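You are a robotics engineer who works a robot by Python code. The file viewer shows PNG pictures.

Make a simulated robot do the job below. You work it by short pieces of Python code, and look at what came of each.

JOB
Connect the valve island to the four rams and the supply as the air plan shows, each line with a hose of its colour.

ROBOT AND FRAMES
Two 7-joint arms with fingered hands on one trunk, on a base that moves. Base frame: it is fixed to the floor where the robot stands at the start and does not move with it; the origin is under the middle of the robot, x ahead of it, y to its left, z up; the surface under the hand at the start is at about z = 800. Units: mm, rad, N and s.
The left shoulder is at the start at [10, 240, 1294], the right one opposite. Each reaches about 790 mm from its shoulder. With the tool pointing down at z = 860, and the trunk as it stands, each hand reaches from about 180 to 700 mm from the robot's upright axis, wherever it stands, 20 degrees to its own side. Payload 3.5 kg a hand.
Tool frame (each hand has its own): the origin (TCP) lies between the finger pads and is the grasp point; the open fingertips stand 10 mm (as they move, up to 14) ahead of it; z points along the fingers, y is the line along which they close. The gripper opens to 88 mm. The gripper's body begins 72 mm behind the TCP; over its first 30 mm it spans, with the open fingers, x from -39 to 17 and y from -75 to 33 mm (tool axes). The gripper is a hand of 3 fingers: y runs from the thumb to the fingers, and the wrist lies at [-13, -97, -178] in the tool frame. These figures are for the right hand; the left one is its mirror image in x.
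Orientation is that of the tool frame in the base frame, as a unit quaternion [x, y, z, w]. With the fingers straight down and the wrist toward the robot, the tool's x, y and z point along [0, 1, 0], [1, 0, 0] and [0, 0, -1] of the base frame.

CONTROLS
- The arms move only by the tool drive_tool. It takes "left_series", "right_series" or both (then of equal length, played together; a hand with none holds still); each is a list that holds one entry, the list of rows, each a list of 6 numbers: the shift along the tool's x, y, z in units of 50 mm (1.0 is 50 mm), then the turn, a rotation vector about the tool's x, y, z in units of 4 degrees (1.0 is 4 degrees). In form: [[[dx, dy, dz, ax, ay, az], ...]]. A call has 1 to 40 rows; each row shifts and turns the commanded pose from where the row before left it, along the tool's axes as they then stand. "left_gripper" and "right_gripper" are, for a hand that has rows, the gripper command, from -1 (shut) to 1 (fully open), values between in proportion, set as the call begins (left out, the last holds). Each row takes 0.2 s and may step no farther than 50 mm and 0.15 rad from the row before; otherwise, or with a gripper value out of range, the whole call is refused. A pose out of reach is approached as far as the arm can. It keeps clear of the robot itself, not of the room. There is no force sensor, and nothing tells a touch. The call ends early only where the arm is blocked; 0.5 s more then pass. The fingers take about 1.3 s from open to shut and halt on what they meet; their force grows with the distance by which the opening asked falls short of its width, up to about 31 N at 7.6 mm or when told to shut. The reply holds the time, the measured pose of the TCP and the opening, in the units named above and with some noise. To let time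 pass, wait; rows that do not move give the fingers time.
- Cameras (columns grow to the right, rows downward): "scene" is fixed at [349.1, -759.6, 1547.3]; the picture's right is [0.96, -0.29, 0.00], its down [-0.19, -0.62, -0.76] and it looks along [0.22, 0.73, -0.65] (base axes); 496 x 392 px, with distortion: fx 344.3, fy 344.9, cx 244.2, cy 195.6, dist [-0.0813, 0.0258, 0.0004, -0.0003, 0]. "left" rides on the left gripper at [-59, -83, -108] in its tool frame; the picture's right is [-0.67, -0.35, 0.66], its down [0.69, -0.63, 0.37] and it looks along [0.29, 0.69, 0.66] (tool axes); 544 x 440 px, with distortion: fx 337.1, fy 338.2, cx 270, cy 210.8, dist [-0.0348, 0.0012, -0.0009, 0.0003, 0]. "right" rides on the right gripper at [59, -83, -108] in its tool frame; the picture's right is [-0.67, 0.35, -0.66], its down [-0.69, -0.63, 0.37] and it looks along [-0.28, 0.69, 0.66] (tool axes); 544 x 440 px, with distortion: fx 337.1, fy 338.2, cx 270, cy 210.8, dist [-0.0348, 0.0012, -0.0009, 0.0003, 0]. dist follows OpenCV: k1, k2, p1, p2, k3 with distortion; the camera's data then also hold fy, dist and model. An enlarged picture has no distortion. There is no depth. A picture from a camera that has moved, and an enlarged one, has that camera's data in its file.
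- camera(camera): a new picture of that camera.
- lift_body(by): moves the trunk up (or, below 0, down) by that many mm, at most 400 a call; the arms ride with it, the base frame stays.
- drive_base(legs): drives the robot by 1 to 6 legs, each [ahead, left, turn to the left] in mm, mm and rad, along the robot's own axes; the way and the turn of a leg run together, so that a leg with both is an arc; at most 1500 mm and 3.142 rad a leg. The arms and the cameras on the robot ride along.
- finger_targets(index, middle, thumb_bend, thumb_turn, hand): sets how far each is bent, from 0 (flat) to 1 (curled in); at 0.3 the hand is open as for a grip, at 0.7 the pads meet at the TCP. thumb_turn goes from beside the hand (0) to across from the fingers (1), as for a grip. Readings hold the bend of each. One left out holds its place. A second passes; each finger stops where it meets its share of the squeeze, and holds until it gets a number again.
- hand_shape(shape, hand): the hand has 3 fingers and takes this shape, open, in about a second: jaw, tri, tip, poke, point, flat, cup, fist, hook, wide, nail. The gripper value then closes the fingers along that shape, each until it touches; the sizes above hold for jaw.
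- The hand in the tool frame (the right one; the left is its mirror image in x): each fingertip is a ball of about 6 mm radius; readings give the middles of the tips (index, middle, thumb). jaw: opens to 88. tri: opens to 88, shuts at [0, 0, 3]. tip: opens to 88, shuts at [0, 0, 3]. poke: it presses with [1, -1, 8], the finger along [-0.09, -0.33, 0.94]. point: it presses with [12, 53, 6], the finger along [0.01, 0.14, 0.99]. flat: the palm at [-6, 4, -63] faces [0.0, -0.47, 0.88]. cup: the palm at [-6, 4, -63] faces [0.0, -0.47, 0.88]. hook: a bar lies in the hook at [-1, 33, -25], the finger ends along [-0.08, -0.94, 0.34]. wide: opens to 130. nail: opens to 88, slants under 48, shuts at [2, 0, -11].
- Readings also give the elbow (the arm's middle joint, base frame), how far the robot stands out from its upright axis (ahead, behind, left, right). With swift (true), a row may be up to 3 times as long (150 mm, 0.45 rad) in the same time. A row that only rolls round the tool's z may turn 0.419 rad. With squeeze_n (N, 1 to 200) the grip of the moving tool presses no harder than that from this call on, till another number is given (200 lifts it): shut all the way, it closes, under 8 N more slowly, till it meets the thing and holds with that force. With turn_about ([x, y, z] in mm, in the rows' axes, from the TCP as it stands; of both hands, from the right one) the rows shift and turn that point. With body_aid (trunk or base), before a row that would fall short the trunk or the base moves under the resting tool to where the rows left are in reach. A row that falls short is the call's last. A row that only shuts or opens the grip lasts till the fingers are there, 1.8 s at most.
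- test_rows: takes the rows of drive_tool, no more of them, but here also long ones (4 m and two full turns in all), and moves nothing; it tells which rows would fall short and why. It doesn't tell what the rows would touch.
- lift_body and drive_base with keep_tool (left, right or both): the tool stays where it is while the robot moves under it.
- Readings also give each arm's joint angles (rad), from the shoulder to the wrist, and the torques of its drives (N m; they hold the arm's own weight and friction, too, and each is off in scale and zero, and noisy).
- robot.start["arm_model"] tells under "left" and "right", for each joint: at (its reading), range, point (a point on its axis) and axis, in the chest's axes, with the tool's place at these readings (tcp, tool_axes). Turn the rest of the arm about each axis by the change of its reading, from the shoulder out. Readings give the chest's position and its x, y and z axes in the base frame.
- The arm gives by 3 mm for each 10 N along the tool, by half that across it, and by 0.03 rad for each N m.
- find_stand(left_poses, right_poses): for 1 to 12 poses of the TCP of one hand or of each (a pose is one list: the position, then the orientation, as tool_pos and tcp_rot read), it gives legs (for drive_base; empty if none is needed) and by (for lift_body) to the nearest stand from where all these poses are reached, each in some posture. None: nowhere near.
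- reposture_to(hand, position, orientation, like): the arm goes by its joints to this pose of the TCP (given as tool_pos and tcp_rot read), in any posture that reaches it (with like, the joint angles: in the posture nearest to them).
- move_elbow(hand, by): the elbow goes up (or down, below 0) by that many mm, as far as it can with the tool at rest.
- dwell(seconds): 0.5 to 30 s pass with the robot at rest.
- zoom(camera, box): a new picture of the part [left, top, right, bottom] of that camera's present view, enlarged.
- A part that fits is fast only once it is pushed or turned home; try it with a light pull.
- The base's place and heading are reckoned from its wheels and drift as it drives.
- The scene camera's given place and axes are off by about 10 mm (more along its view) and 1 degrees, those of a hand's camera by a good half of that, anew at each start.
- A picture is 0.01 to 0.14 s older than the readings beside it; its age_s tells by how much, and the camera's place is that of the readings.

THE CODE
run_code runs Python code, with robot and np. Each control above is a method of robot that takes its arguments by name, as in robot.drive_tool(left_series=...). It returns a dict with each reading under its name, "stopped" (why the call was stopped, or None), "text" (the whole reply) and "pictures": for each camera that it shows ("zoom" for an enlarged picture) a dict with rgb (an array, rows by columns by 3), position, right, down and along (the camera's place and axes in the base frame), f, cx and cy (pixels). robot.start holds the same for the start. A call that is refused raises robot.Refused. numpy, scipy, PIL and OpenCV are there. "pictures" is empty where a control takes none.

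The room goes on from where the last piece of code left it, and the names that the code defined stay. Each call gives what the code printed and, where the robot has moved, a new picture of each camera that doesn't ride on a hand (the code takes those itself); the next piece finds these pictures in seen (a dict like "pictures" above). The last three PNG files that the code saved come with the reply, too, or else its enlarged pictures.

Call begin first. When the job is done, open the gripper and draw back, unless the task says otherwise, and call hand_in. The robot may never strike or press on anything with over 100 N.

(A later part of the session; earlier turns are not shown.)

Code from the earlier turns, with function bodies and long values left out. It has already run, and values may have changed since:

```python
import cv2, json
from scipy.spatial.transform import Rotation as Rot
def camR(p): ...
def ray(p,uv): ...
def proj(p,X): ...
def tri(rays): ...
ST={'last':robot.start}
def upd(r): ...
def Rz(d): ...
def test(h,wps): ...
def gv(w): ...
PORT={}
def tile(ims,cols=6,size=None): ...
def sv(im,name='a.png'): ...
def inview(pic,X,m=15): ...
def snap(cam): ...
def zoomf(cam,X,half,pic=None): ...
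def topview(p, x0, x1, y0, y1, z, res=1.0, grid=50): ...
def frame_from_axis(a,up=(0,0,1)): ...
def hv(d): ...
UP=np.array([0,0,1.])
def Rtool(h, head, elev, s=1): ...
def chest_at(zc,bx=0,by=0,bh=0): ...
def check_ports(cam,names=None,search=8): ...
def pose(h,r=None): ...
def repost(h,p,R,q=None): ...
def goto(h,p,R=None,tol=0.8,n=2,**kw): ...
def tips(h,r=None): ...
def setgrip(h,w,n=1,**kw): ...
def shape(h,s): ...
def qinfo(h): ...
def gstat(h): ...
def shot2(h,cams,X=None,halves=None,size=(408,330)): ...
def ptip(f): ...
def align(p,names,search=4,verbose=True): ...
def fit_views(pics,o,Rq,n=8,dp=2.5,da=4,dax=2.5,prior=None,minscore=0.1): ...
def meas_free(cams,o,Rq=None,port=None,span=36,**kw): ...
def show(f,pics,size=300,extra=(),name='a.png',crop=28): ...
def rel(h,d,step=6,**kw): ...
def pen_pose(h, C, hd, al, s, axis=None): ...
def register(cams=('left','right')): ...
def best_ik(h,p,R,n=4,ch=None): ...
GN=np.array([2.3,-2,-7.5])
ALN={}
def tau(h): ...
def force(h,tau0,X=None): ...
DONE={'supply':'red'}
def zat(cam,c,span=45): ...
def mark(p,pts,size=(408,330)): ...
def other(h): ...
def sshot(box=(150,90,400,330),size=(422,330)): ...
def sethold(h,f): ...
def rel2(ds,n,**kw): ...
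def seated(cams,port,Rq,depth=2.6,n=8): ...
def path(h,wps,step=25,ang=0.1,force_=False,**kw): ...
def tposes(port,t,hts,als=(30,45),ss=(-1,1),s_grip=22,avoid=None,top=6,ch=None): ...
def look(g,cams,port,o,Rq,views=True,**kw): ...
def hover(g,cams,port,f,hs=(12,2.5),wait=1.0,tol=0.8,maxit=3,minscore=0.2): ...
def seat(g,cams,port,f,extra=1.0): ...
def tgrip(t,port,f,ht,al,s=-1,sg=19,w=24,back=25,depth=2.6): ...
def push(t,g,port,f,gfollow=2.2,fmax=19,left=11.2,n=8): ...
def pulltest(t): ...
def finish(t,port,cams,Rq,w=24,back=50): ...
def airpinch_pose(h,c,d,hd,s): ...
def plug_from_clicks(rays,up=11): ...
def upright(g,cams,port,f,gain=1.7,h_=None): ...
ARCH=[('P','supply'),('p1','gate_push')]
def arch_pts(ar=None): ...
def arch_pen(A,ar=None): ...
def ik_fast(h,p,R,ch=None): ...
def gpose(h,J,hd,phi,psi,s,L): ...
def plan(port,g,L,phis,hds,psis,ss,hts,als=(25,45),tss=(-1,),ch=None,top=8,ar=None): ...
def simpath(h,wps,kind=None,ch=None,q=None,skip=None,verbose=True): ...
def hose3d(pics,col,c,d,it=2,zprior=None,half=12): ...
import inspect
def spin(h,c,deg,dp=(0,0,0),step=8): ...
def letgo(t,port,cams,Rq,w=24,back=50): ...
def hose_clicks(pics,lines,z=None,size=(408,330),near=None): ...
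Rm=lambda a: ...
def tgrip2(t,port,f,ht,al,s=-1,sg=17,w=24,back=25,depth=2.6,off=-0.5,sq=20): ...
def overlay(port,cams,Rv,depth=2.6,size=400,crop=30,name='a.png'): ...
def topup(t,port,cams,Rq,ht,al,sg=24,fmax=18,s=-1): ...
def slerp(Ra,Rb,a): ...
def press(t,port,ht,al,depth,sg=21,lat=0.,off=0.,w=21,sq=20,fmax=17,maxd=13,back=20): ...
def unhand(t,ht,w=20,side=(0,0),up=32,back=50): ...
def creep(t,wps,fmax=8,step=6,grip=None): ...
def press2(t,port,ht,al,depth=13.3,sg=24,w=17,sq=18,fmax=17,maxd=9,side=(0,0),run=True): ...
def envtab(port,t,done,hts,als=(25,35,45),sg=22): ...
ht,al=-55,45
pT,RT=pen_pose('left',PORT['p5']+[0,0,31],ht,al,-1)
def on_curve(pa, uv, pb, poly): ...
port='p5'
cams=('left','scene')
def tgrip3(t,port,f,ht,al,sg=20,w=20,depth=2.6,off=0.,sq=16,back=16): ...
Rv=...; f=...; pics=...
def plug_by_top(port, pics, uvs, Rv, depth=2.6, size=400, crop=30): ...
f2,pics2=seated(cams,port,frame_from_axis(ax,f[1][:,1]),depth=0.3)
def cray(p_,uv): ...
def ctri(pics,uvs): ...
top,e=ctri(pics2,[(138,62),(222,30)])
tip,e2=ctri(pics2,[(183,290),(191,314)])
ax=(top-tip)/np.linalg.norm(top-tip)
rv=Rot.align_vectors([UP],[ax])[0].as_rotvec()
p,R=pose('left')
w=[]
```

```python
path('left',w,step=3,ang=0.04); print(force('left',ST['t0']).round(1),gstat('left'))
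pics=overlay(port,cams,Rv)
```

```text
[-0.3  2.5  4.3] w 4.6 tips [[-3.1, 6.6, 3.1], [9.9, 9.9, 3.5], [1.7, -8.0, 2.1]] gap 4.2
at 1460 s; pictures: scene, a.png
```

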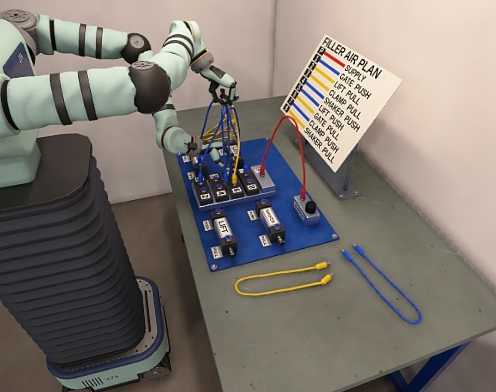

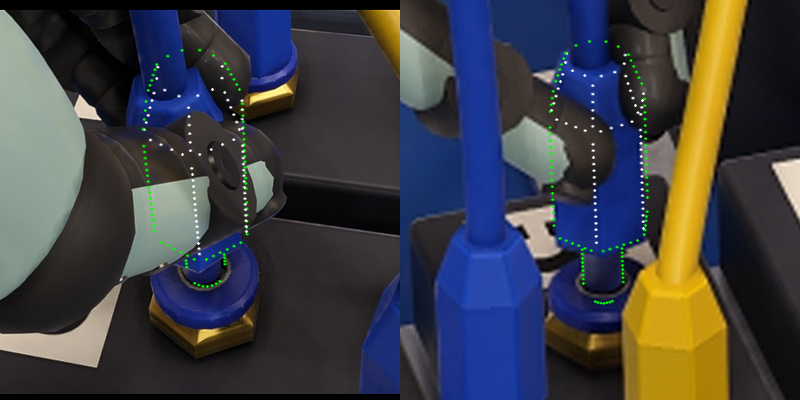

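```python
def push3(t,g,left=11,fmax=17,gfollow=2.4,maxd=None,n=10):
    t0=ST['t0']; z0=pose(t)[0]; gd=0; maxd=maxd or left+9
    for k in range(n):
        gs=gfollow if gd<left-1 else 0; gd+=gs
        rel2({t:[0,0,-3.5],g:[0,0,-gs]} if g else {t:[0,0,-3.5]},2); F=force(t,t0); dz=(pose(t)[0]-z0)[2]; print('%.1f mm %.1f N'%(dz,F[2]),end='; ')
        if F[2]>fmax or dz<-maxd: break
    print(F.round(0),gstat(t))
rel('left',[0.4,-3,-0.5],step=1.5)
push3('left','right',left=10.5)
F=force('left',ST['t0'])[2]; rel('left',[0,0,max(F-5,0)*0.5],step=2.5); setgrip('left',19,n=3)
p,R=pose('left'); path('left',[(p-R[:,2]*15+[0,0,3],R),(np.array([530,152,899.]),RT)],step=8)
fs,pics=seated(cams,port,Rv,depth=13.8); show(fs,pics,size=400)
```

```text
-3.0 mm 5.5 N; -5.2 mm 11.7 N; -8.6 mm 10.6 N; -10.9 mm 15.7 N; -13.0 mm 22.3 N; [-1.  3. 22.] w 5.3 tips [[-3.1, 7.3, 3.0], [9.9, 10.4, 3.8], [0.0, -7.8, 2.3]] gap 4.6
tip-port [ -0.7  -0.8 -13.7] tilt [-0.8 -0.4] score [0.38 0.29]
at 1470 s; pictures: scene, a.png
```

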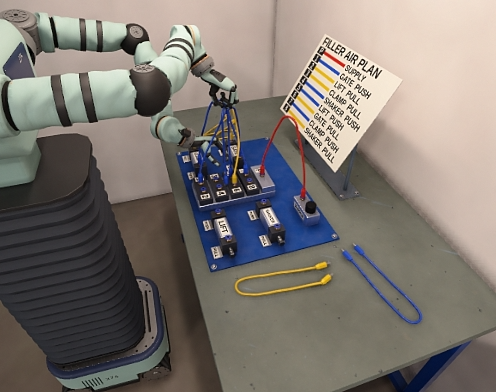

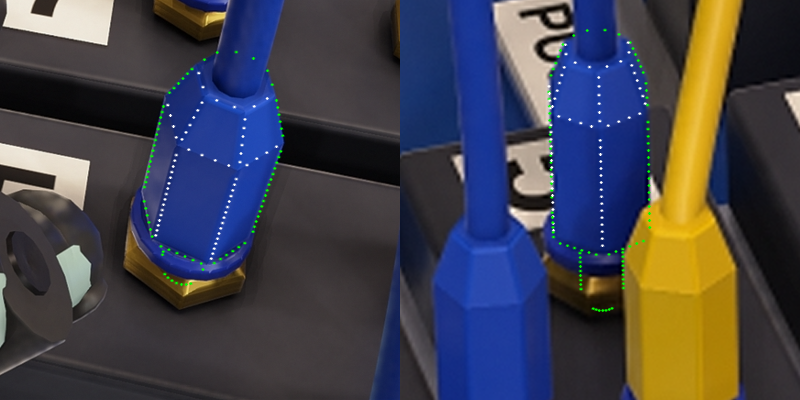

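```python
DONE['p5']='blue'
wb=[(np.array([510,155,906.]),Rz(8)@RT),(np.array([480,165,914.]),Rz(14)@RT),(np.array([440,178,920.]),Rz(15)@RT),(np.array([400,190,940.]),Rz(12)@RT)]
path('left',wb,step=10); shape('left','nail'); setgrip('left',20,n=2); print(qinfo('left'),pose('right')[0])
pg,Rg=airpinch_pose('left',np.array([507,32,960.]),-UP,-45,-1)
p,R=pose('left'); pg2,Rg2=gpose('left',PORT['lift_push']+[0,0,44],130,90,0,-1,75)
wl=[(np.array([385,150,965.]),slerp(R,Rg,0.5)),(np.array([395,90,970.]),Rg),(pg-Rg[:,2]*60+[-10,-10,0],Rg),(pg,Rg),(pg2+[0,0,20],Rg2),(pg2,Rg2)]
simpath('left',wl); print(test('left',wl).split('\n')[0])
r=plan('lift_push','left',75,phis=(90,),hds=(110,120,130,140),psis=(0,),ss=(-1,),hts=(90,110,130,150),als=(35,45),top=5)
```

```text
left q [ 1.29  0.64 -1.97  2.14  0.73 -1.97 -2.36] margin 0.37 elbow [302.8, 441.9, 1213.5] [ 539.04   112.056 1097.7  ]
left [env,arch,arm,sign,|q6|] [[81, 63, 175, 404, 204], [77, 51, 162, 406, 221], [43, -1, 134, 340, 200], [40, 1, 123, 288, 178], [72, 42, 114, 302, 180], [86, 68, 118, 315, 178]] q [ 1.24  0.01 -1.97  1.26  0.18 -1.78 -1.91] elbow [ 291.  265. 1148.]
every row is in reach
0.44 G (90, 110, 0, -1) q0.31 env55 arch0/55 T (130, 45, -1) q0.13 env27 arch0/94 gap 31
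0.45 G (90, 110, 0, -1) q0.31 env55 arch0/55 T (110, 35, -1) q0.14 env29 arch0/102 gap 27
0.45 G (90, 110, 0, -1) q0.31 env55 arch0/55 T (110, 45, -1) q0.15 env27 arch0/103 gap 38
0.45 G (90, 120, 0, -1) q0.32 env72 arch0/63 T (130, 45, -1) q0.13 env27 arch0/94 gap 35
0.47 G (90, 120, 0, -1) q0.32 env72 arch0/63 T (110, 45, -1) q0.15 env27 arch0/103 gap 35
at 1477 s; pictures: scene
```

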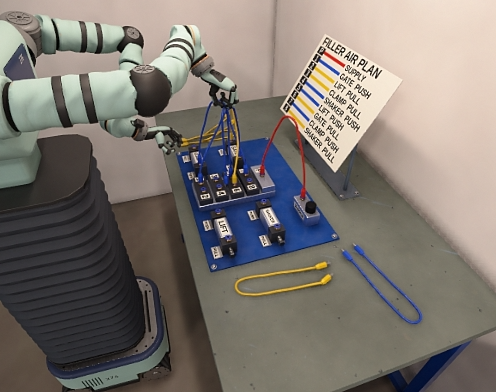

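```python
p,R=pose('right'); wr=[(p+[0,0,10],R),(np.array([532,85,1102.]),R),(np.array([518,52,1088.]),R)]; simpath('right',wr); path('right',wr,step=6)
path('left',wl[:3],step=15); upd(robot.dwell(seconds=1))
c0=np.array([505,30,955.]); pp=[zat(cm,c0,70) for cm in ('left','scene')]; pr=snap('right')
sv(tile([mark(p_,[c0,c0+UP*20,c0-UP*20],size=(500,410)) for p_ in pp]+[cv2.resize(pr['rgb'],(500,410))],cols=3))
```

```text
right [env,arch,arm,sign,|q6|] [[217, 31, 170, 298, 223], [216, 44, 167, 302, 225], [206, 66, 160, 307, 226]] q [ 1.45  0.52 -1.24  1.58  1.7  -2.26  2.7 ] elbow [ 340. -176. 1267.]
at 1485 s; pictures: scene, a.png
```

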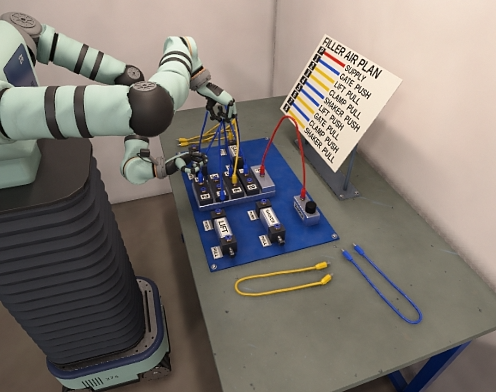

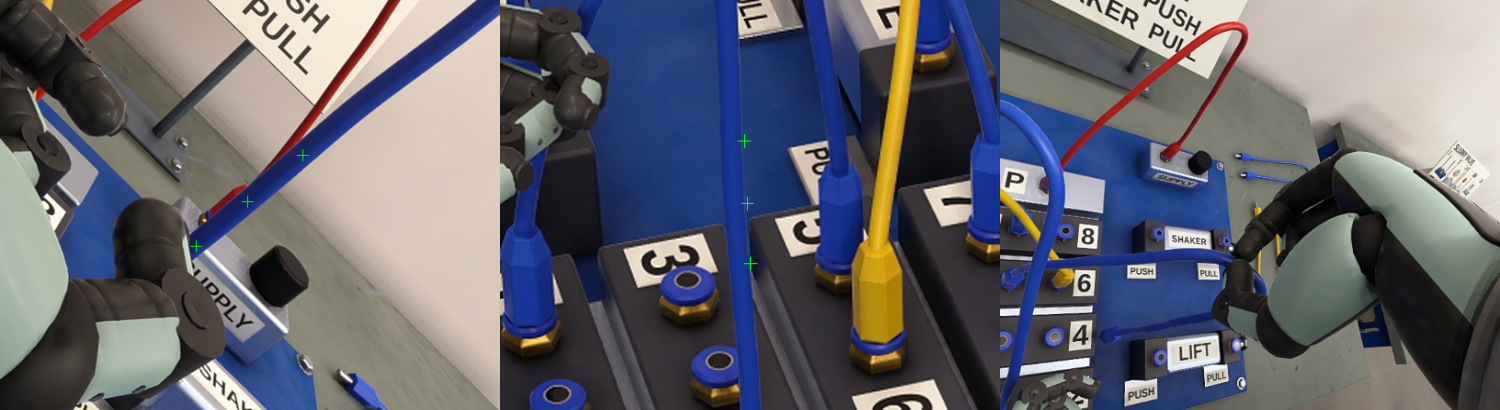

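```python
c,d=hose_clicks(pp,[((215,232),(320,140)),((230,141),(240,264))],z=955,size=(500,410))
pg,Rg=airpinch_pose('left',c,d,-47,-1)
goto('left',pg-Rg[:,2]*25,Rg,step=10,n=1); upd(robot.dwell(seconds=0.5))
pp=[zat(cm,c,45) for cm in ('left','scene')]; c2,d2=hose3d(pp,'blue',c,d)
sv(tile([mark(p_,[c,c+d*20,c-d*20],size=(500,410)) for p_ in pp],cols=2))
```

```text
hose [501.8  30.5 955. ] [ 0.02 -0.02 -1.  ] sv 0.94
Traceback (most recent call last):
  File "code258", line 4, in <module>
    pp=[zat(cm,c,45) for cm in ('left','scene')]; c2,d2=hose3d(pp,'blue',c,d)
                                                        ~~~~~~^^^^^^^^^^^^^^^
  File "code130", line 12, in hose3d
    c=np.linalg.lstsq(np.vstack(A),np.concatenate(bb),rcond=None)[0]
                      ~~~~~~~~~^^^
ValueError: all the input array dimensions except for the concatenation axis must match exactly, but along dimension 1, the array at index 0 has size 0 and the array at index 1 has size 3
at 1487 s; pictures: scene, 3010_zoom.png, 3012_zoom.png
```

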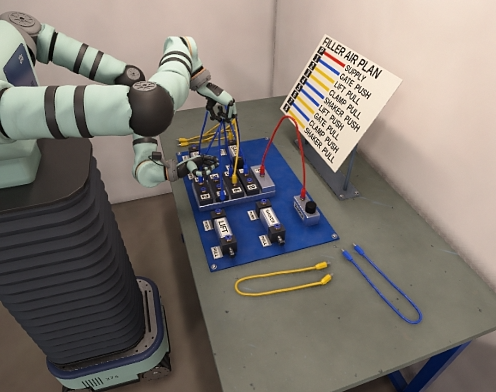

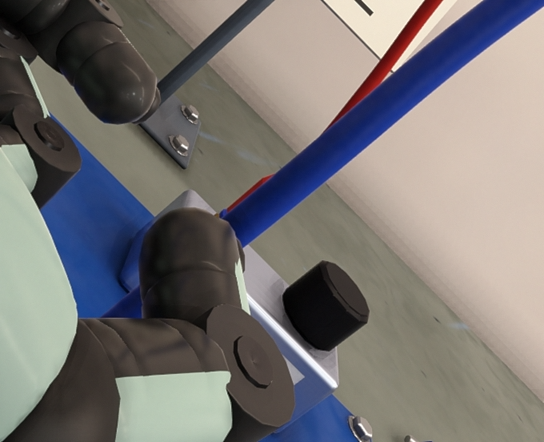

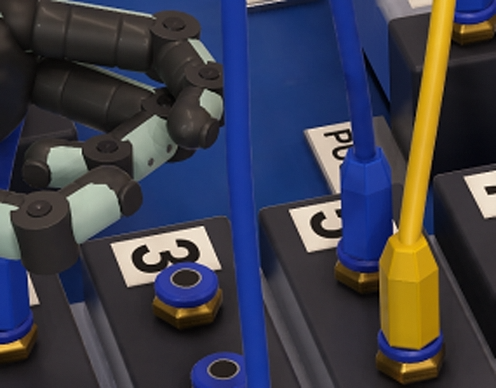

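```python
def hose_px(pics,lines,**kw):
    L=[[np.array(u)/np.array(p_['rgb'].shape[1::-1])*[408,330] for u in l] for p_,l in zip(pics,lines)]; return hose_clicks(pics,L,**kw)
c,d=hose_px(pp,[((250,217),(380,110)),((238,110),(246,250))],z=955)
pg,Rg=airpinch_pose('left',c,d,-47,-1); goto('left',pg,Rg,step=6,tol=0.7)
print((tips('left')-c).round(1).tolist())
setgrip('left',0,n=2,squeeze_n=7); print(gstat('left'))
ims=[]; shot2('left',('left','scene'),size=(500,410)); sv(tile(ims,cols=2))
```

```text
hose [502.2  32.7 955. ] [-0.    0.01 -1.  ] sv 0.96
[[10.5, 13.5, -0.4], [-22.5, 21.4, -9.8], [-12.9, -8.1, 0.2]]
w 0.0 tips [[-2.6, 4.0, -8.8], [6.5, -2.8, -42.0], [-2.3, -10.0, -10.7]] gap -1.4
at 1492 s; pictures: scene, a.png
```

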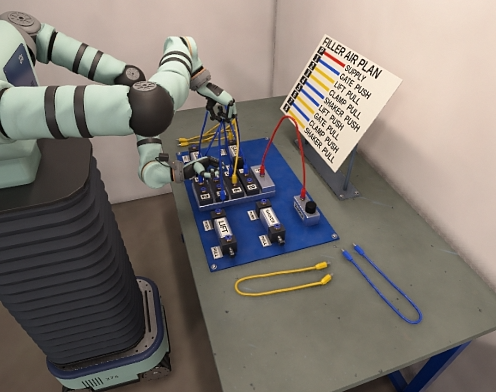

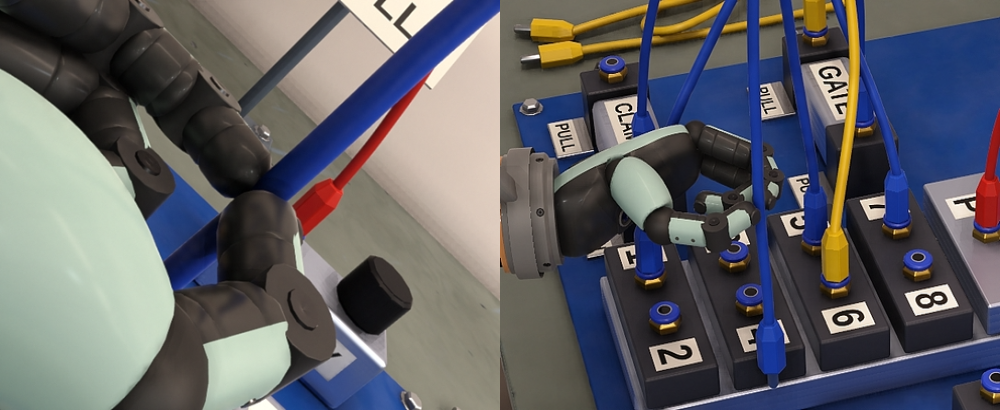

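```python
setgrip('right',28,n=3); rel('right',[0,-5,55],step=12)
port='lift_push'; ht,al=125,45
pT,RT=pen_pose('right',PORT[port]+[0,0,31],ht,al,-1); preT=pT-hv(ht)*80+[0,0,25]
p,R=pose('right')
wr=[(np.array([530,-60,1150.]),slerp(R,RT,0.4)),(np.array([545,-130,1060.]),slerp(R,RT,0.85)),(preT+[10,-20,50],RT),(preT,RT)]
simpath('right',wr); path('right',wr[:3],step=25); shape('right','jaw'); path('right',wr[3:],step=15,grip=gv(20)); print(qinfo('right'))
p,R=pose('left'); Rg=Rz(-13)@R; pg=p+[0,0,0]
gp=p+R@(GN*[-1,1,1]); tg=np.array([477,-24,1003.]); 
wl=[(p+[0,0,45],R),(tg-Rg@(GN*[-1,1,1]),Rg)]; simpath('left',wl); path('left',wl,step=8); upd(robot.dwell(seconds=1.5))
X=PORT[port]+[0,0,35]; ims=[]
for cm in ('left','right','scene'): ims.append(mark(zat(cm,X,55),[PORT[port],PORT[port]+[0,0,25]],size=(520,420)))
sv(tile(ims,cols=3))
```

```text
right [env,arch,arm,sign,|q6|] [[267, 137, 161, 313, 177], [205, 167, 180, 265, 147], [112, 157, 119, 233, 154], [62, 156, 96, 231, 153]] q [ 0.7   0.54 -0.3   0.86  2.1  -1.53 -0.04] elbow [ 240. -257. 1089.]
right q [ 0.7   0.55 -0.32  0.87  2.11 -1.52 -0.03] margin 0.75 elbow [240.4, -255.5, 1090.2]
left [env,arch,arm,sign,|q6|] [[58, 15, 110, 294, 180], [88, 42, 98, 306, 166]] q [ 1.37  0.12 -2.03  1.42  0.09 -1.66 -1.9 ] elbow [ 312.  285. 1186.]
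at 1506 s; pictures: scene, a.png
```

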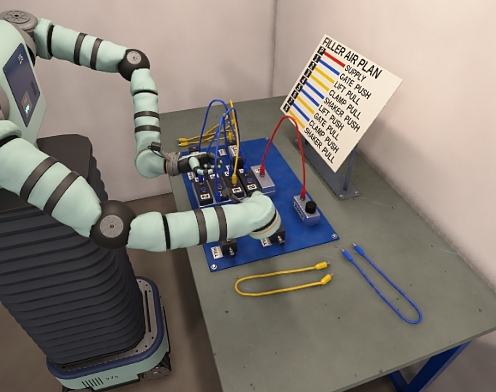

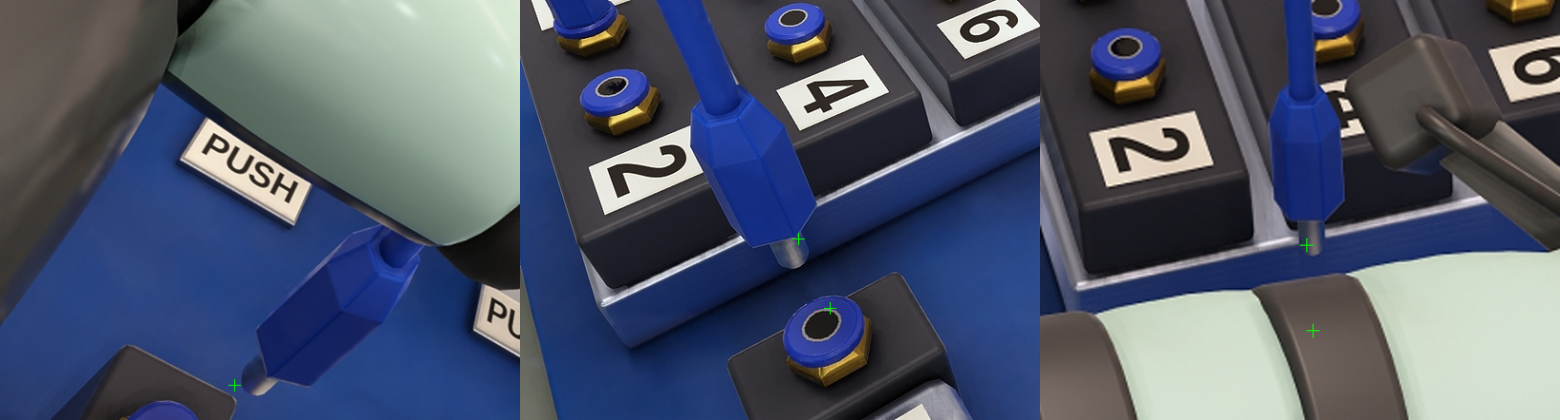

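```python
for cm in ('left','right','scene'):
    o_,pic_=check_ports(cm,search=7); print(cm,{k:v[:2].round(1).tolist() for k,v in o_.items()})
sv(tile([snap('right')['rgb']],cols=1))
```

```text
left {}
right {'p2': [-3.0, -3.6], 'p3': [-3.2, -3.9], 'p4': [-3.1, -3.7], 'p8': [-3.5, -3.5], 'lift_push': [-2.9, -3.3]}
scene {'p2': [0.0, 0.1], 'p4': [0.2, -0.0], 'p8': [-0.1, 0.0], 'clamp_pull': [-0.0, 0.1]}
at 1506 s; pictures: a.png
```

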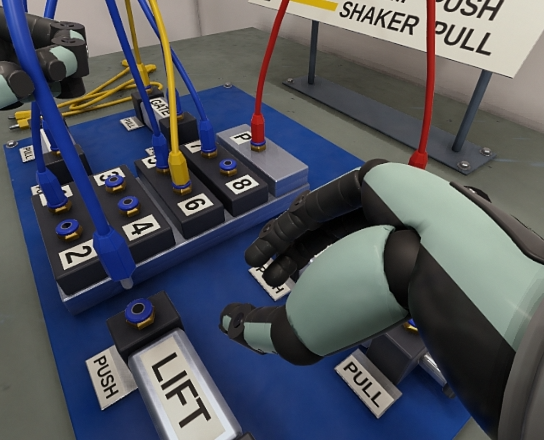

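```python
register(('right',))
upd(robot.move_elbow(hand='right',by=-45.)); print(qinfo('right'))
cams=('right','scene')
f,pics=meas_free(cams,PORT[port]+[2,0,36],port=port,dp=3); show(f,pics,size=400)
```

```text
right 5 [-3.1 -3.6]; drift {'d': array([2.603, 2.711, 0.   ]), 'th': np.float64(-0.036077495009573114)} rms 0.2
right q [ 0.69  0.32  0.2   0.87  1.74 -1.84  0.06] margin 0.72 elbow [237.6, -206.7, 1070.9]
right aligned [-0.2 -0.1 -0.1]; 
 shoulder [478.  -27.1 899.1] tilt [-0.2 -0.3] score [0.57 0.4 ] shift 0.1 tip-port [ 0.7 -3.  26.3]
at 1507 s; pictures: scene, a.png
```

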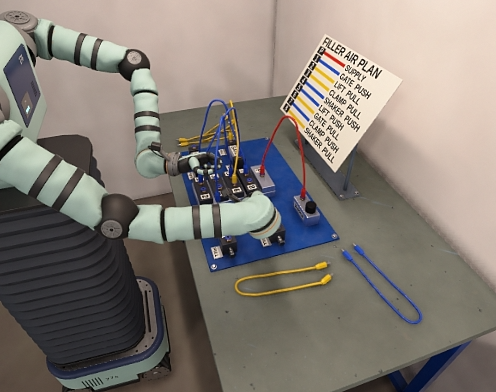

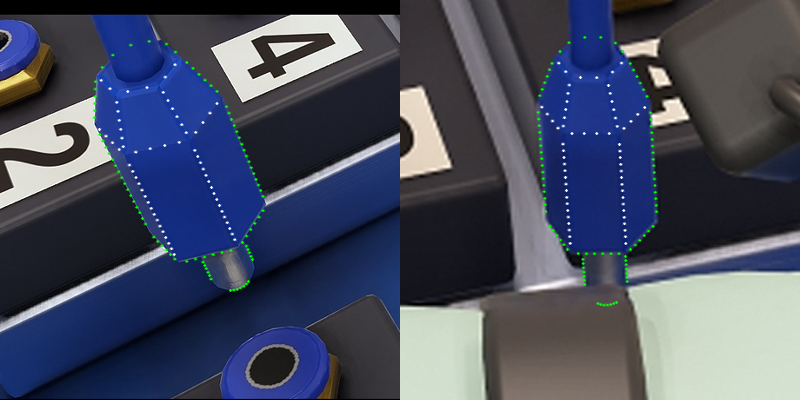

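```python
align.__defaults__=(6.5,True)
cams=('right','left')
rel('left',[-0.7,3,-12],step=4); upd(robot.dwell(seconds=1))
f,pics=meas_free(cams,f[0]+[-0.7,3,-12],f[1],port=port,dp=2.5)
f,pics,ok=hover('left',cams,port,f,hs=(7,2.5)); print(ok); show(f,pics,size=400)
```

```text
right aligned [-0.2 -0.3 -0.2]; 
 shoulder [478.8 -20.8 887. ] tilt [ 0.8 -0.3] score [0.16 0.14] shift 0.6 tip-port [ 1.7  3.3 14.2]
tip-port [-1.  -1.2  6.4] tilt [-0.7 -2.6] score [0.28 0.11] shift 0.3
weak fit
False
at 1512 s; pictures: scene, a.png
```

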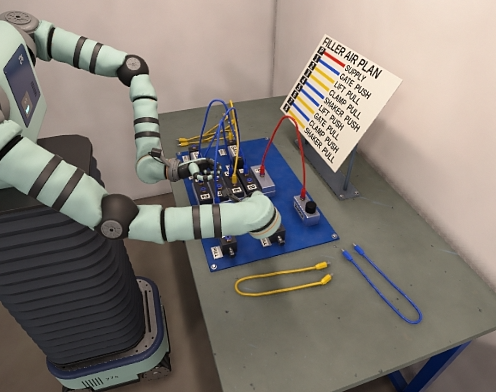

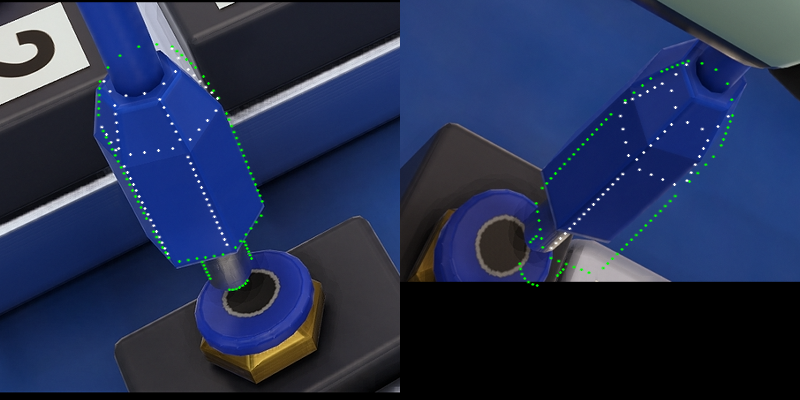

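```python
CO={'left':np.array([-3.16,-3.55,0.]),'right':np.zeros(3),'scene':np.zeros(3)}
def getpics(cams,c,port=None,span=36):
    pics=[]
    for cam in cams:
        pic=snap(cam); dist=np.linalg.norm(c-pic['position']); z=zoomf(cam,c-CO[cam],min(260,max(20 if cam=='scene' else 40,span*337/dist)),pic); z['sd']=0.9; z['position']=z['position']+CO[cam]
        if port is not None:
            pos0=z['position'].copy(); d=align(z,[port],search=4.5,verbose=False)
            if d is None and inview(pic,PORT[port]) and not inview(z,PORT[port],40):
                z2=zoomf(cam,PORT[port]-CO[cam],46 if cam!='scene' else 30,pic); z2['position']=z2['position']+CO[cam]; d=align(z2,[port],search=4.5,verbose=False)
                if d is not None: z['position']=z['position']+d
            if d is not None: ALN[cam]=(port,pos0,z['position'].copy(),camR(z)); z['sd']=0.3; print(cam,'aligned',d.round(1),end='; ')
            elif cam in ALN and ALN[cam][0]==port and np.linalg.norm(ALN[cam][1]-pos0)<2.5 and ALN.get('moving')!=cam:
                z['position']=ALN[cam][2].copy(); z['right'],z['down'],z['along']=ALN[cam][3].T; z['sd']=0.4
            z.pop('_R',None)
        pics.append(z)
    return pics
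f,pics=meas_free(cams,PORT[port]+[-1,-4,22],frame_from_axis((0,0,-1),f[1][:,1]),port=port,dp=2.5); show(f,pics,size=400,extra=[PORT[port]])
```

```text
shoulder [476.  -26.8 881. ] tilt [-0.  0.] score [0.48 0.38] shift 0.1 tip-port [-1.3 -2.5  8.2]
at 1512 s; pictures: a.png
```

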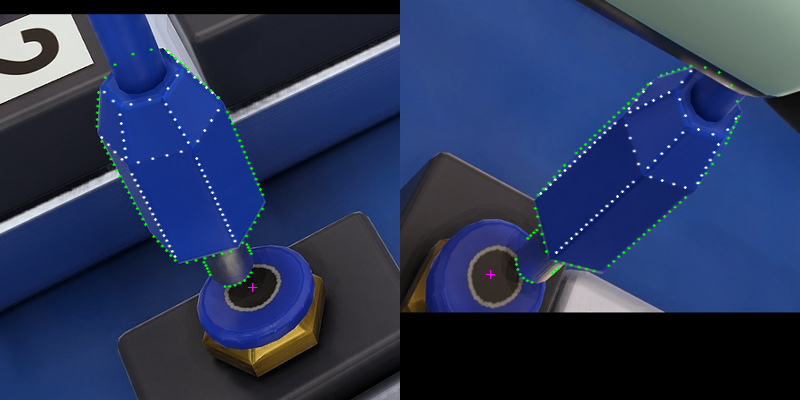

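```python
f,pics,ok=hover('left',cams,port,f,hs=(2.5,)); print(ok)
if ok: f,pics=seat('left',cams,port,f,extra=0.3)
show(f,pics,size=400,extra=[PORT[port]])
```

```text
tip-port [-0.  -0.6  3. ] tilt [-0.1  0.1] score [0.45 0.38] shift 0.5
True
tip-port [-0.  -0.5 -2.1] tilt [-9.9 -7.4] score [0.44 0.3 ] shift 0.3
at 1516 s; pictures: scene, a.png
```

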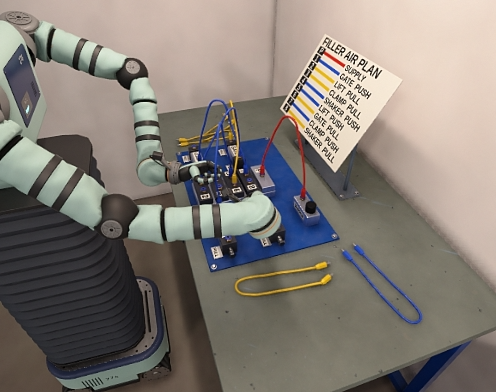

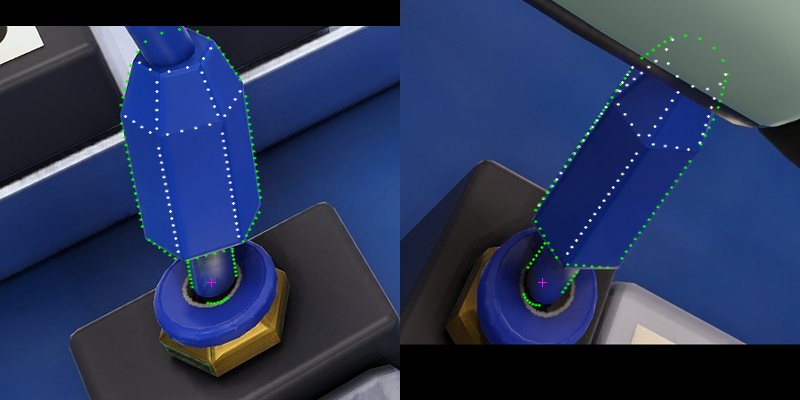

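```python
def standup(g,cams,port,f,n=3,tol=4.5):
    for i in range(n):
        ax=f[1][:,2]; 
        if np.degrees(np.arccos(-ax[2]))<tol: break
        d=np.array([ax[0],ax[1],0])*42*0.6; d[2]=0.6 if (ptip(f)-PORT[port])[2]<-1.8 else 0
        rel(g,d,step=2); upd(robot.dwell(seconds=0.6)); a2=ax*[0.4,0.4,1]; a2/=np.linalg.norm(a2)
        ALN['moving']=g; f,pics=meas_free(cams,PORT[port]-[0,0,2.2]-13.8*a2,frame_from_axis(a2,f[1][:,1]),port=None,dp=1.5); print((ptip(f)-PORT[port]).round(1))
    return f
f=standup('left',cams,port,f); pics=getpics(cams,f[0]+[0,0,4]); show(f,pics,size=400,extra=[PORT[port]])
```

```text
shoulder [478.6 -24.1 870.9] tilt [-4.9 -3.8] score [0.46 0.3 ] shift 0.4 
[ 0.1 -0.8 -1.8]

 shoulder [477.9 -24.1 871.2] tilt [ 0.2 -3.7] score [0.1  0.08] shift 0.0 
[ 0.6 -0.8 -1.5]
at 1519 s; pictures: scene, a.png
```

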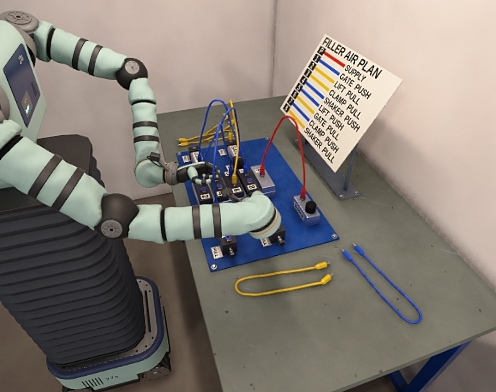

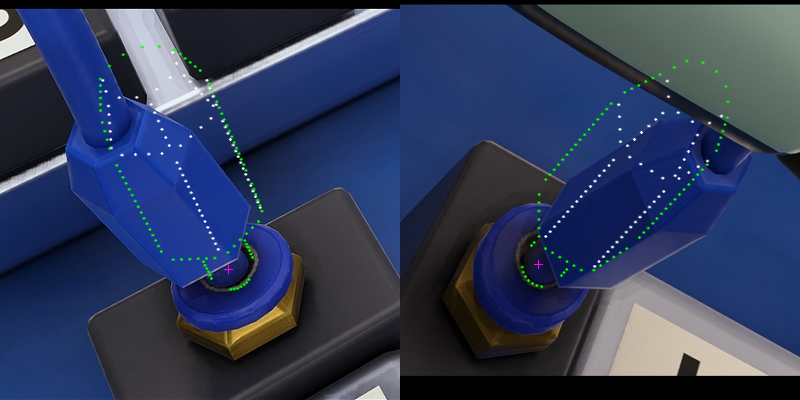

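```python
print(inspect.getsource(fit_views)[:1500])
rel('left',[3.2,2.4,1.0],step=2); upd(robot.dwell(seconds=0.8))
Rv=frame_from_axis((0,0,-1),f[1][:,1])
f,pics=meas_free(cams,PORT[port]+[0,0,12],Rv,port=None,dp=1.5); print((ptip(f)-PORT[port]).round(1)); show(f,pics,size=400,extra=[PORT[port]])
```

```text
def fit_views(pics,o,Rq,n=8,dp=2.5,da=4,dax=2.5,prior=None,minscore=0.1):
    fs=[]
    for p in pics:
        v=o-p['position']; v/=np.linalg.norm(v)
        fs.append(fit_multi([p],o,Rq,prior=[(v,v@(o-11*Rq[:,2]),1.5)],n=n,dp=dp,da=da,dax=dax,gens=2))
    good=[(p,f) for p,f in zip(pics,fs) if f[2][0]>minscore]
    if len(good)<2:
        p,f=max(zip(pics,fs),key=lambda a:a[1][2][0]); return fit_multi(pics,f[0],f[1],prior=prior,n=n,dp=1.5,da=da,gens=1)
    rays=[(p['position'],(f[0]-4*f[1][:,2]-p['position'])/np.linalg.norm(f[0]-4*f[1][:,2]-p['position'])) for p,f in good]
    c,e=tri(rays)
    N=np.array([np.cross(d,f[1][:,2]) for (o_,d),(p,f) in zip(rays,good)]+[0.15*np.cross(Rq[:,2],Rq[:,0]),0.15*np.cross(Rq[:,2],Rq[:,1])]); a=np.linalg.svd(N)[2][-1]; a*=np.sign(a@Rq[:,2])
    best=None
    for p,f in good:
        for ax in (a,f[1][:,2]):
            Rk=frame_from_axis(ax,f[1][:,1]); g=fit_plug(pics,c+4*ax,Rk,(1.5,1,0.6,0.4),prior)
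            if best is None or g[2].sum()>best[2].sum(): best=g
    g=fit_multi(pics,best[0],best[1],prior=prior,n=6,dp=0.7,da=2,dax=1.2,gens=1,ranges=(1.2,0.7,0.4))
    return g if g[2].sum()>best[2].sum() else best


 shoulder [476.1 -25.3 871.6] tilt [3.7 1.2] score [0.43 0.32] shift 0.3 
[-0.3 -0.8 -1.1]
at 1521 s; pictures: scene, a.png
```

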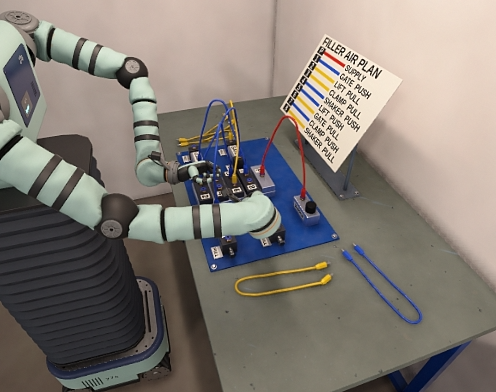

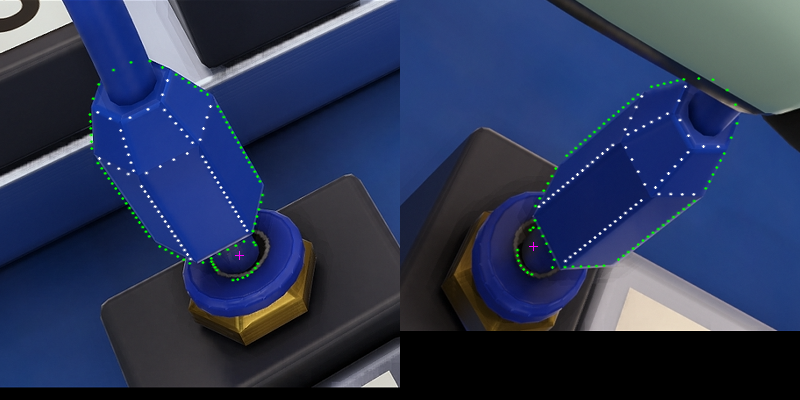

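```python
def tgrip4(t,g,port,f,ht,al,sg=20,w=19,depth=2.4,off=-0.5,sq=16,back=18,drop=1.5):
    C=PORT[port]+[0,0,13.8-depth+sg]
    if f is not None: Cn=f[0]-sg*f[1][:,2]; C[:2]=0.4*C[:2]+0.6*Cn[:2]
    C=C+hv(ht)*off; p,R=pen_pose(t,C,ht,al,-1)
    path(t,[(p-hv(ht)*back+[0,0,4],R)],step=10,grip=gv(w+3)); ST['tf']=tau(t)
    goto(t,p,R,step=6,tol=0.7,n=1); F=force(t,ST['tf']); T_=tips(t)-C
    print('F',F.round(1),'h',(T_@hv(ht)).round(1),'lat',(T_@hv(ht-90)).round(1),'z',T_[:,2].round(1))
    if np.linalg.norm(F)>8: print('CONTACT'); return False
    ST['t0']=tau(t); setgrip(t,15,n=2,squeeze_n=5)
    if drop: rel(g,[0,0,-drop])
    setgrip(t,0,n=3,squeeze_n=5); setgrip(t,0,n=2,squeeze_n=sq); print(gstat(t),force(t,ST['t0']).round(1)); return True
tgrip4('right','left',port,f,ht,al)
pics=overlay(port,cams,Rv)
```

```text
F [ 0.   0.6 -0.3] h [ 4.7 -6.   0.3] lat [ 17.1  15.2 -18. ] z [ 4.2 -6.7  2.4]
w 5.6 tips [[4.6, 8.3, 4.3], [-8.8, 10.1, 3.9], [-0.8, -10.8, 3.8]] gap 8.0 [1.5 0.4 1.3]
at 1529 s; pictures: scene, a.png
```

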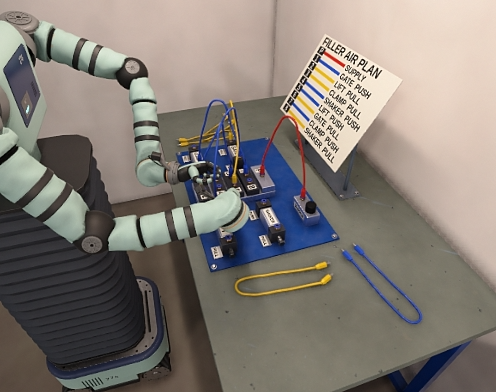

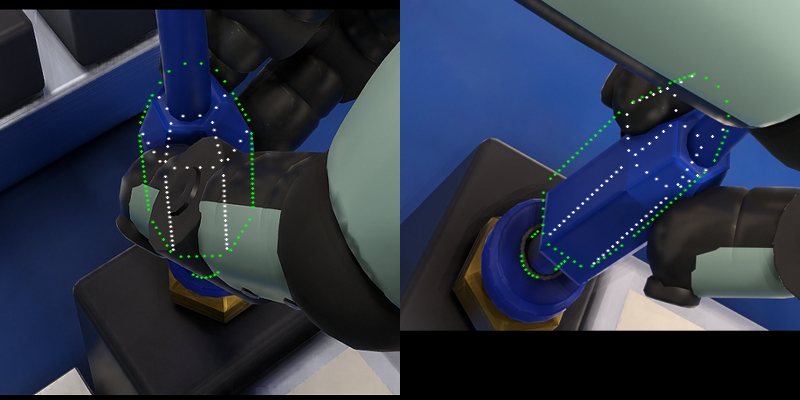

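```python
def straighten(t,port,pics,uvs,depth=2.4):
    top,e=ctri(pics,uvs); tip=PORT[port]-[0,0,depth]; print('top',(top-PORT[port]).round(1),e)
    ax=(top-tip)/np.linalg.norm(top-tip); rv=Rot.align_vectors([UP],[ax])[0].as_rotvec(); print('lean',np.degrees(rv).round(1))
    p,R=pose(t); w=[]; g=tips(t).mean(0)
    for a in (0.5,1.0):
        M=Rot.from_rotvec(rv*a).as_matrix(); Mh=Rot.from_rotvec(rv*a*0.5).as_matrix(); g2=tip+M@(g-tip)-[0,0,1+1*a]; w.append((g2+Mh@(p-g),Mh@R))
    path(t,w,step=3,ang=0.04); print(force(t,ST['t0']).round(1))
straighten('right',port,pics,[(184,103),(709-400,148)])
push3('right','left',left=10)
unhand('right',ht,w=19,up=20,back=55)
fs,pics=seated(cams,port,Rv,depth=13.8); show(fs,pics,size=400)
```

```text
top [-3.7 -2.8 41.6] 1.5
lean [-3.6  4.8  0. ]
[ 0.5 -0.7  3.9]
-2.0 mm 4.7 N; -4.8 mm 7.5 N; -6.4 mm 9.8 N; -10.2 mm 10.2 N; -11.6 mm 16.1 N; -12.4 mm 22.0 N; [ 2. -2. 22.] w 6.6 tips [[6.9, 9.5, 2.9], [-8.9, 8.6, 4.0], [2.3, -10.9, 1.6]] gap 8.0
tip-port [  0.4  -0.4 -14.4] tilt [-0.2 -1.1] score [0.41 0.26]
at 1539 s; pictures: scene, a.png
```

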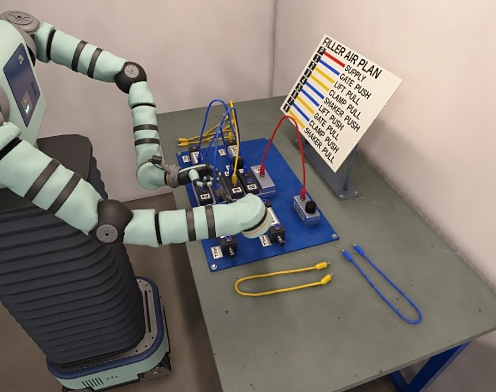

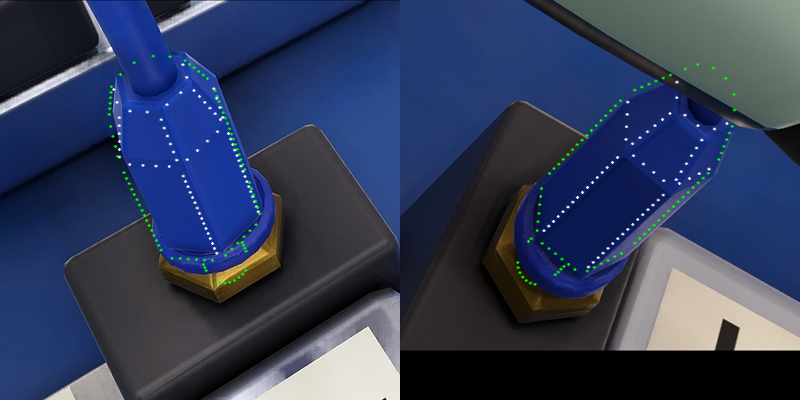

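```python
DONE['lift_push']='blue'; ARCH.append(('p5','lift_push'))
setgrip('left',26,n=3); p,R=pose('left'); pr_,Rr_=pose('right')
path('right',[(pr_+[15,-40,50],Rr_),(np.array([540,-170,1100.]),Rr_)],step=15)
wl=[(p-R[:,2]*35,R),(np.array([410,40,975.]),R),(np.array([385,150,1000.]),R),(np.array([400,330,1040.]),R)]; simpath('left',wl); path('left',wl,step=12); print(qinfo('left'))
CO['left']=np.zeros(3)
for bx,by in ((0,100),(10,200),(60,200)):
    print(bx,by); r=plan('p3','left',80,phis=(90,),hds=(80,100,110,120,130,140),psis=(0,),ss=(-1,),hts=(60,70,80,90),als=(35,45),top=4,ch=chest_at(1272,bx,by))
ims=[]; sshot((150,70,320,240),(600,520)); sv(tile(ims,cols=1))
```

```text
left [env,arch,arm,sign,|q6|] [[54, 10, 205, 317, 166], [58, 33, 240, 353, 182], [74, 35, 286, 387, 196], [111, 69, 379, 400, 183]] q [ 1.42  1.1  -2.55  2.11 -0.55 -1.83 -1.51] elbow [ 247.  554. 1290.]
left q [ 1.24  1.24 -2.28  2.13 -0.73 -1.58 -1.71] margin 0.29 elbow [203.7, 584.0, 1272.1]
0 100
0.85 G (90, 110, 0, -1) q0.19 env44 arch4/0 T (80, 45, -1) q0.32 env3 arch2/6 gap 29
1.03 G (90, 100, 0, -1) q0.23 env33 arch12/-4 T (80, 45, -1) q0.32 env3 arch2/6 gap 33
1.09 G (90, 120, 0, -1) q0.16 env57 arch5/2 T (90, 45, -1) q0.35 env3 arch8/-1 gap 29
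1.11 G (90, 110, 0, -1) q0.19 env44 arch4/0 T (90, 45, -1) q0.35 env3 arch8/-1 gap 33
10 200
0.87 G (90, 110, 0, -1) q0.23 env44 arch4/0 T (80, 45, -1) q0.31 env3 arch2/6 gap 29
1.03 G (90, 110, 0, -1) q0.23 env44 arch4/0 T (90, 45, -1) q0.27 env3 arch8/-1 gap 33
1.04 G (90, 100, 0, -1) q0.26 env33 arch12/-4 T (80, 45, -1) q0.31 env3 arch2/6 gap 33
1.04 G (90, 120, 0, -1) q0.22 env57 arch5/2 T (90, 45, -1) q0.27 env3 arch8/-1 gap 29
60 200
0.88 G (90, 110, 0, -1) q0.22 env44 arch4/0 T (80, 45, -1) q0.33 env3 arch2/6 gap 29
1.04 G (90, 100, 0, -1) q0.24 env33 arch12/-4 T (80, 45, -1) q0.33 env3 arch2/6 gap 33
1.06 G (90, 110, 0, -1) q0.22 env44 arch4/0 T (90, 45, -1) q0.28 env3 arch8/-1 gap 33
1.07 G (90, 120, 0, -1) q0.22 env57 arch5/2 T (90, 45, -1) q0.28 env3 arch8/-1 gap 29
at 1551 s; pictures: scene, a.png
```

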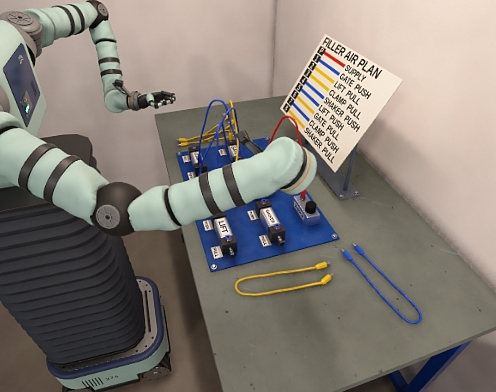

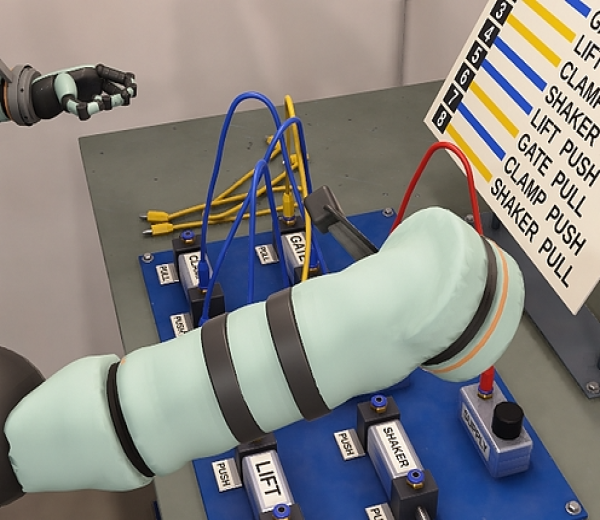

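```python
p,R=pose('right'); wr=[(np.array([470,-200,1230.]),R)]; simpath('right',wr); path('right',wr,step=25)
p,R=pose('left'); wl=[(np.array([430,400,1150.]),R)]; simpath('left',wl); path('left',wl,step=25)
r=upd(robot.drive_base(legs=[[72,170,0]])); print(r['stopped'],r['robot x, y, heading'],pose('left')[0],pose('right')[0])
Rv0=Rtool('left',90,90,-1); print(Rv0.round(2)); pv=np.array([500,600,1060.]); b=best_ik('left',pv,Rv0); print(b)
repost('left',pv,Rv0,b[1]); print(qinfo('left'))
pl=snap('left'); sv(tile([pl['rgb'],topview(pl,380,780,360,700,806,res=0.7)],cols=2,size=(544,600)))
```

```text
right [env,arch,arm,sign,|q6|] [[262, 186, 494, 315, 219]] q [ 0.83  0.96  0.04  1.34  2.63 -2.24  0.95] elbow [ 232. -349. 1194.]
left [env,arch,arm,sign,|q6|] [[195, 166, 515, 401, 113]] q [ 1.68  1.63 -2.45  2.19 -1.   -1.13 -1.61] elbow [ 122.  619. 1366.]
None [63.9, 266.9, 0.023] [ 497.999  572.545 1148.7  ] [ 537.818  -31.68  1229.8  ]
[[ 0.  1.  0.]
 [ 1. -0.  0.]
 [ 0.  0. -1.]]
(np.float64(0.3060347755085991), array([ 0.341,  1.028, -0.135,  2.155,  1.377, -1.788,  1.196]), array([ 184.672,  764.604, 1129.372]))
left q [ 0.36  1.08 -0.17  2.16  1.38 -1.74  1.22] margin 0.36 elbow [177.8, 770.0, 1140.2]
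at 1561 s; pictures: scene, a.png
```

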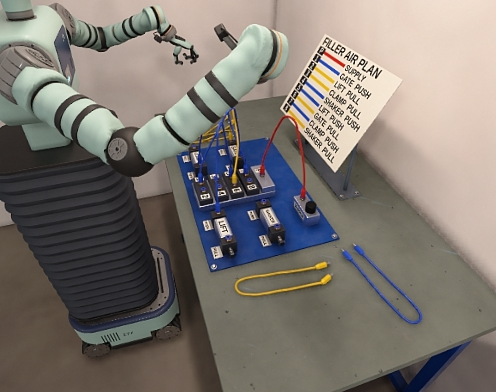

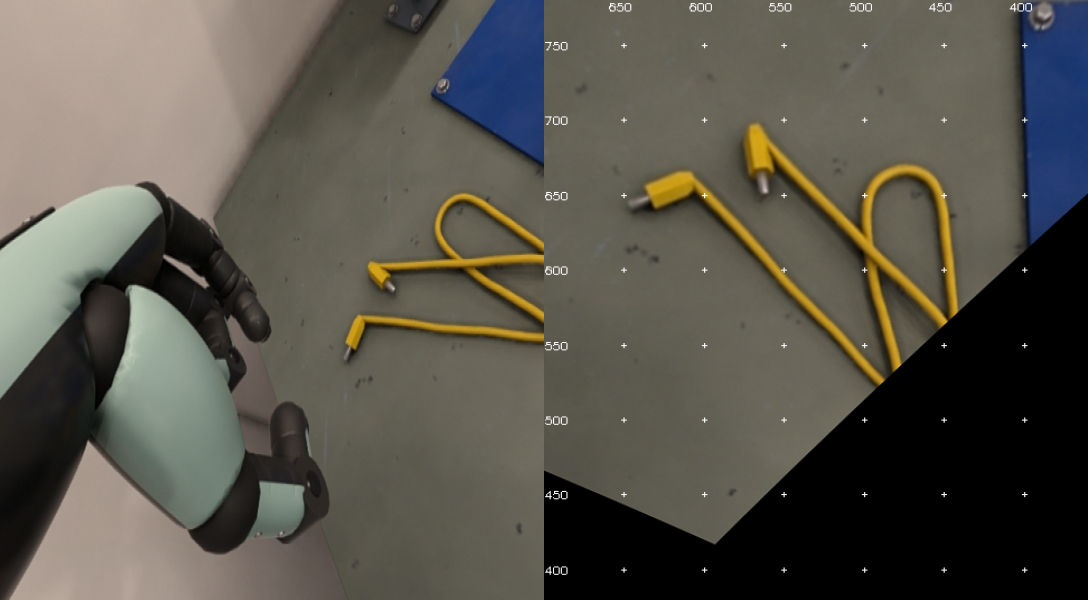

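```python
wl=[(np.array([490,520,1000.]),Rz(-35)@Rv0)]; simpath('left',wl); path('left',wl,step=25)
pl=snap('left'); zz=zat('left',[530,455,808],110); sv(tile([pl['rgb'],zz['rgb'],topview(pl,380,720,380,620,806,res=0.5)],cols=3,size=(544,560)))
```

```text
left [env,arch,arm,sign,|q6|] [[204, 200, 512, 318, 150]] q [ 0.34  0.91 -0.28  2.07  1.43 -1.5   0.51] elbow [ 189.  740. 1097.]
at 1564 s; pictures: scene, a.png
```

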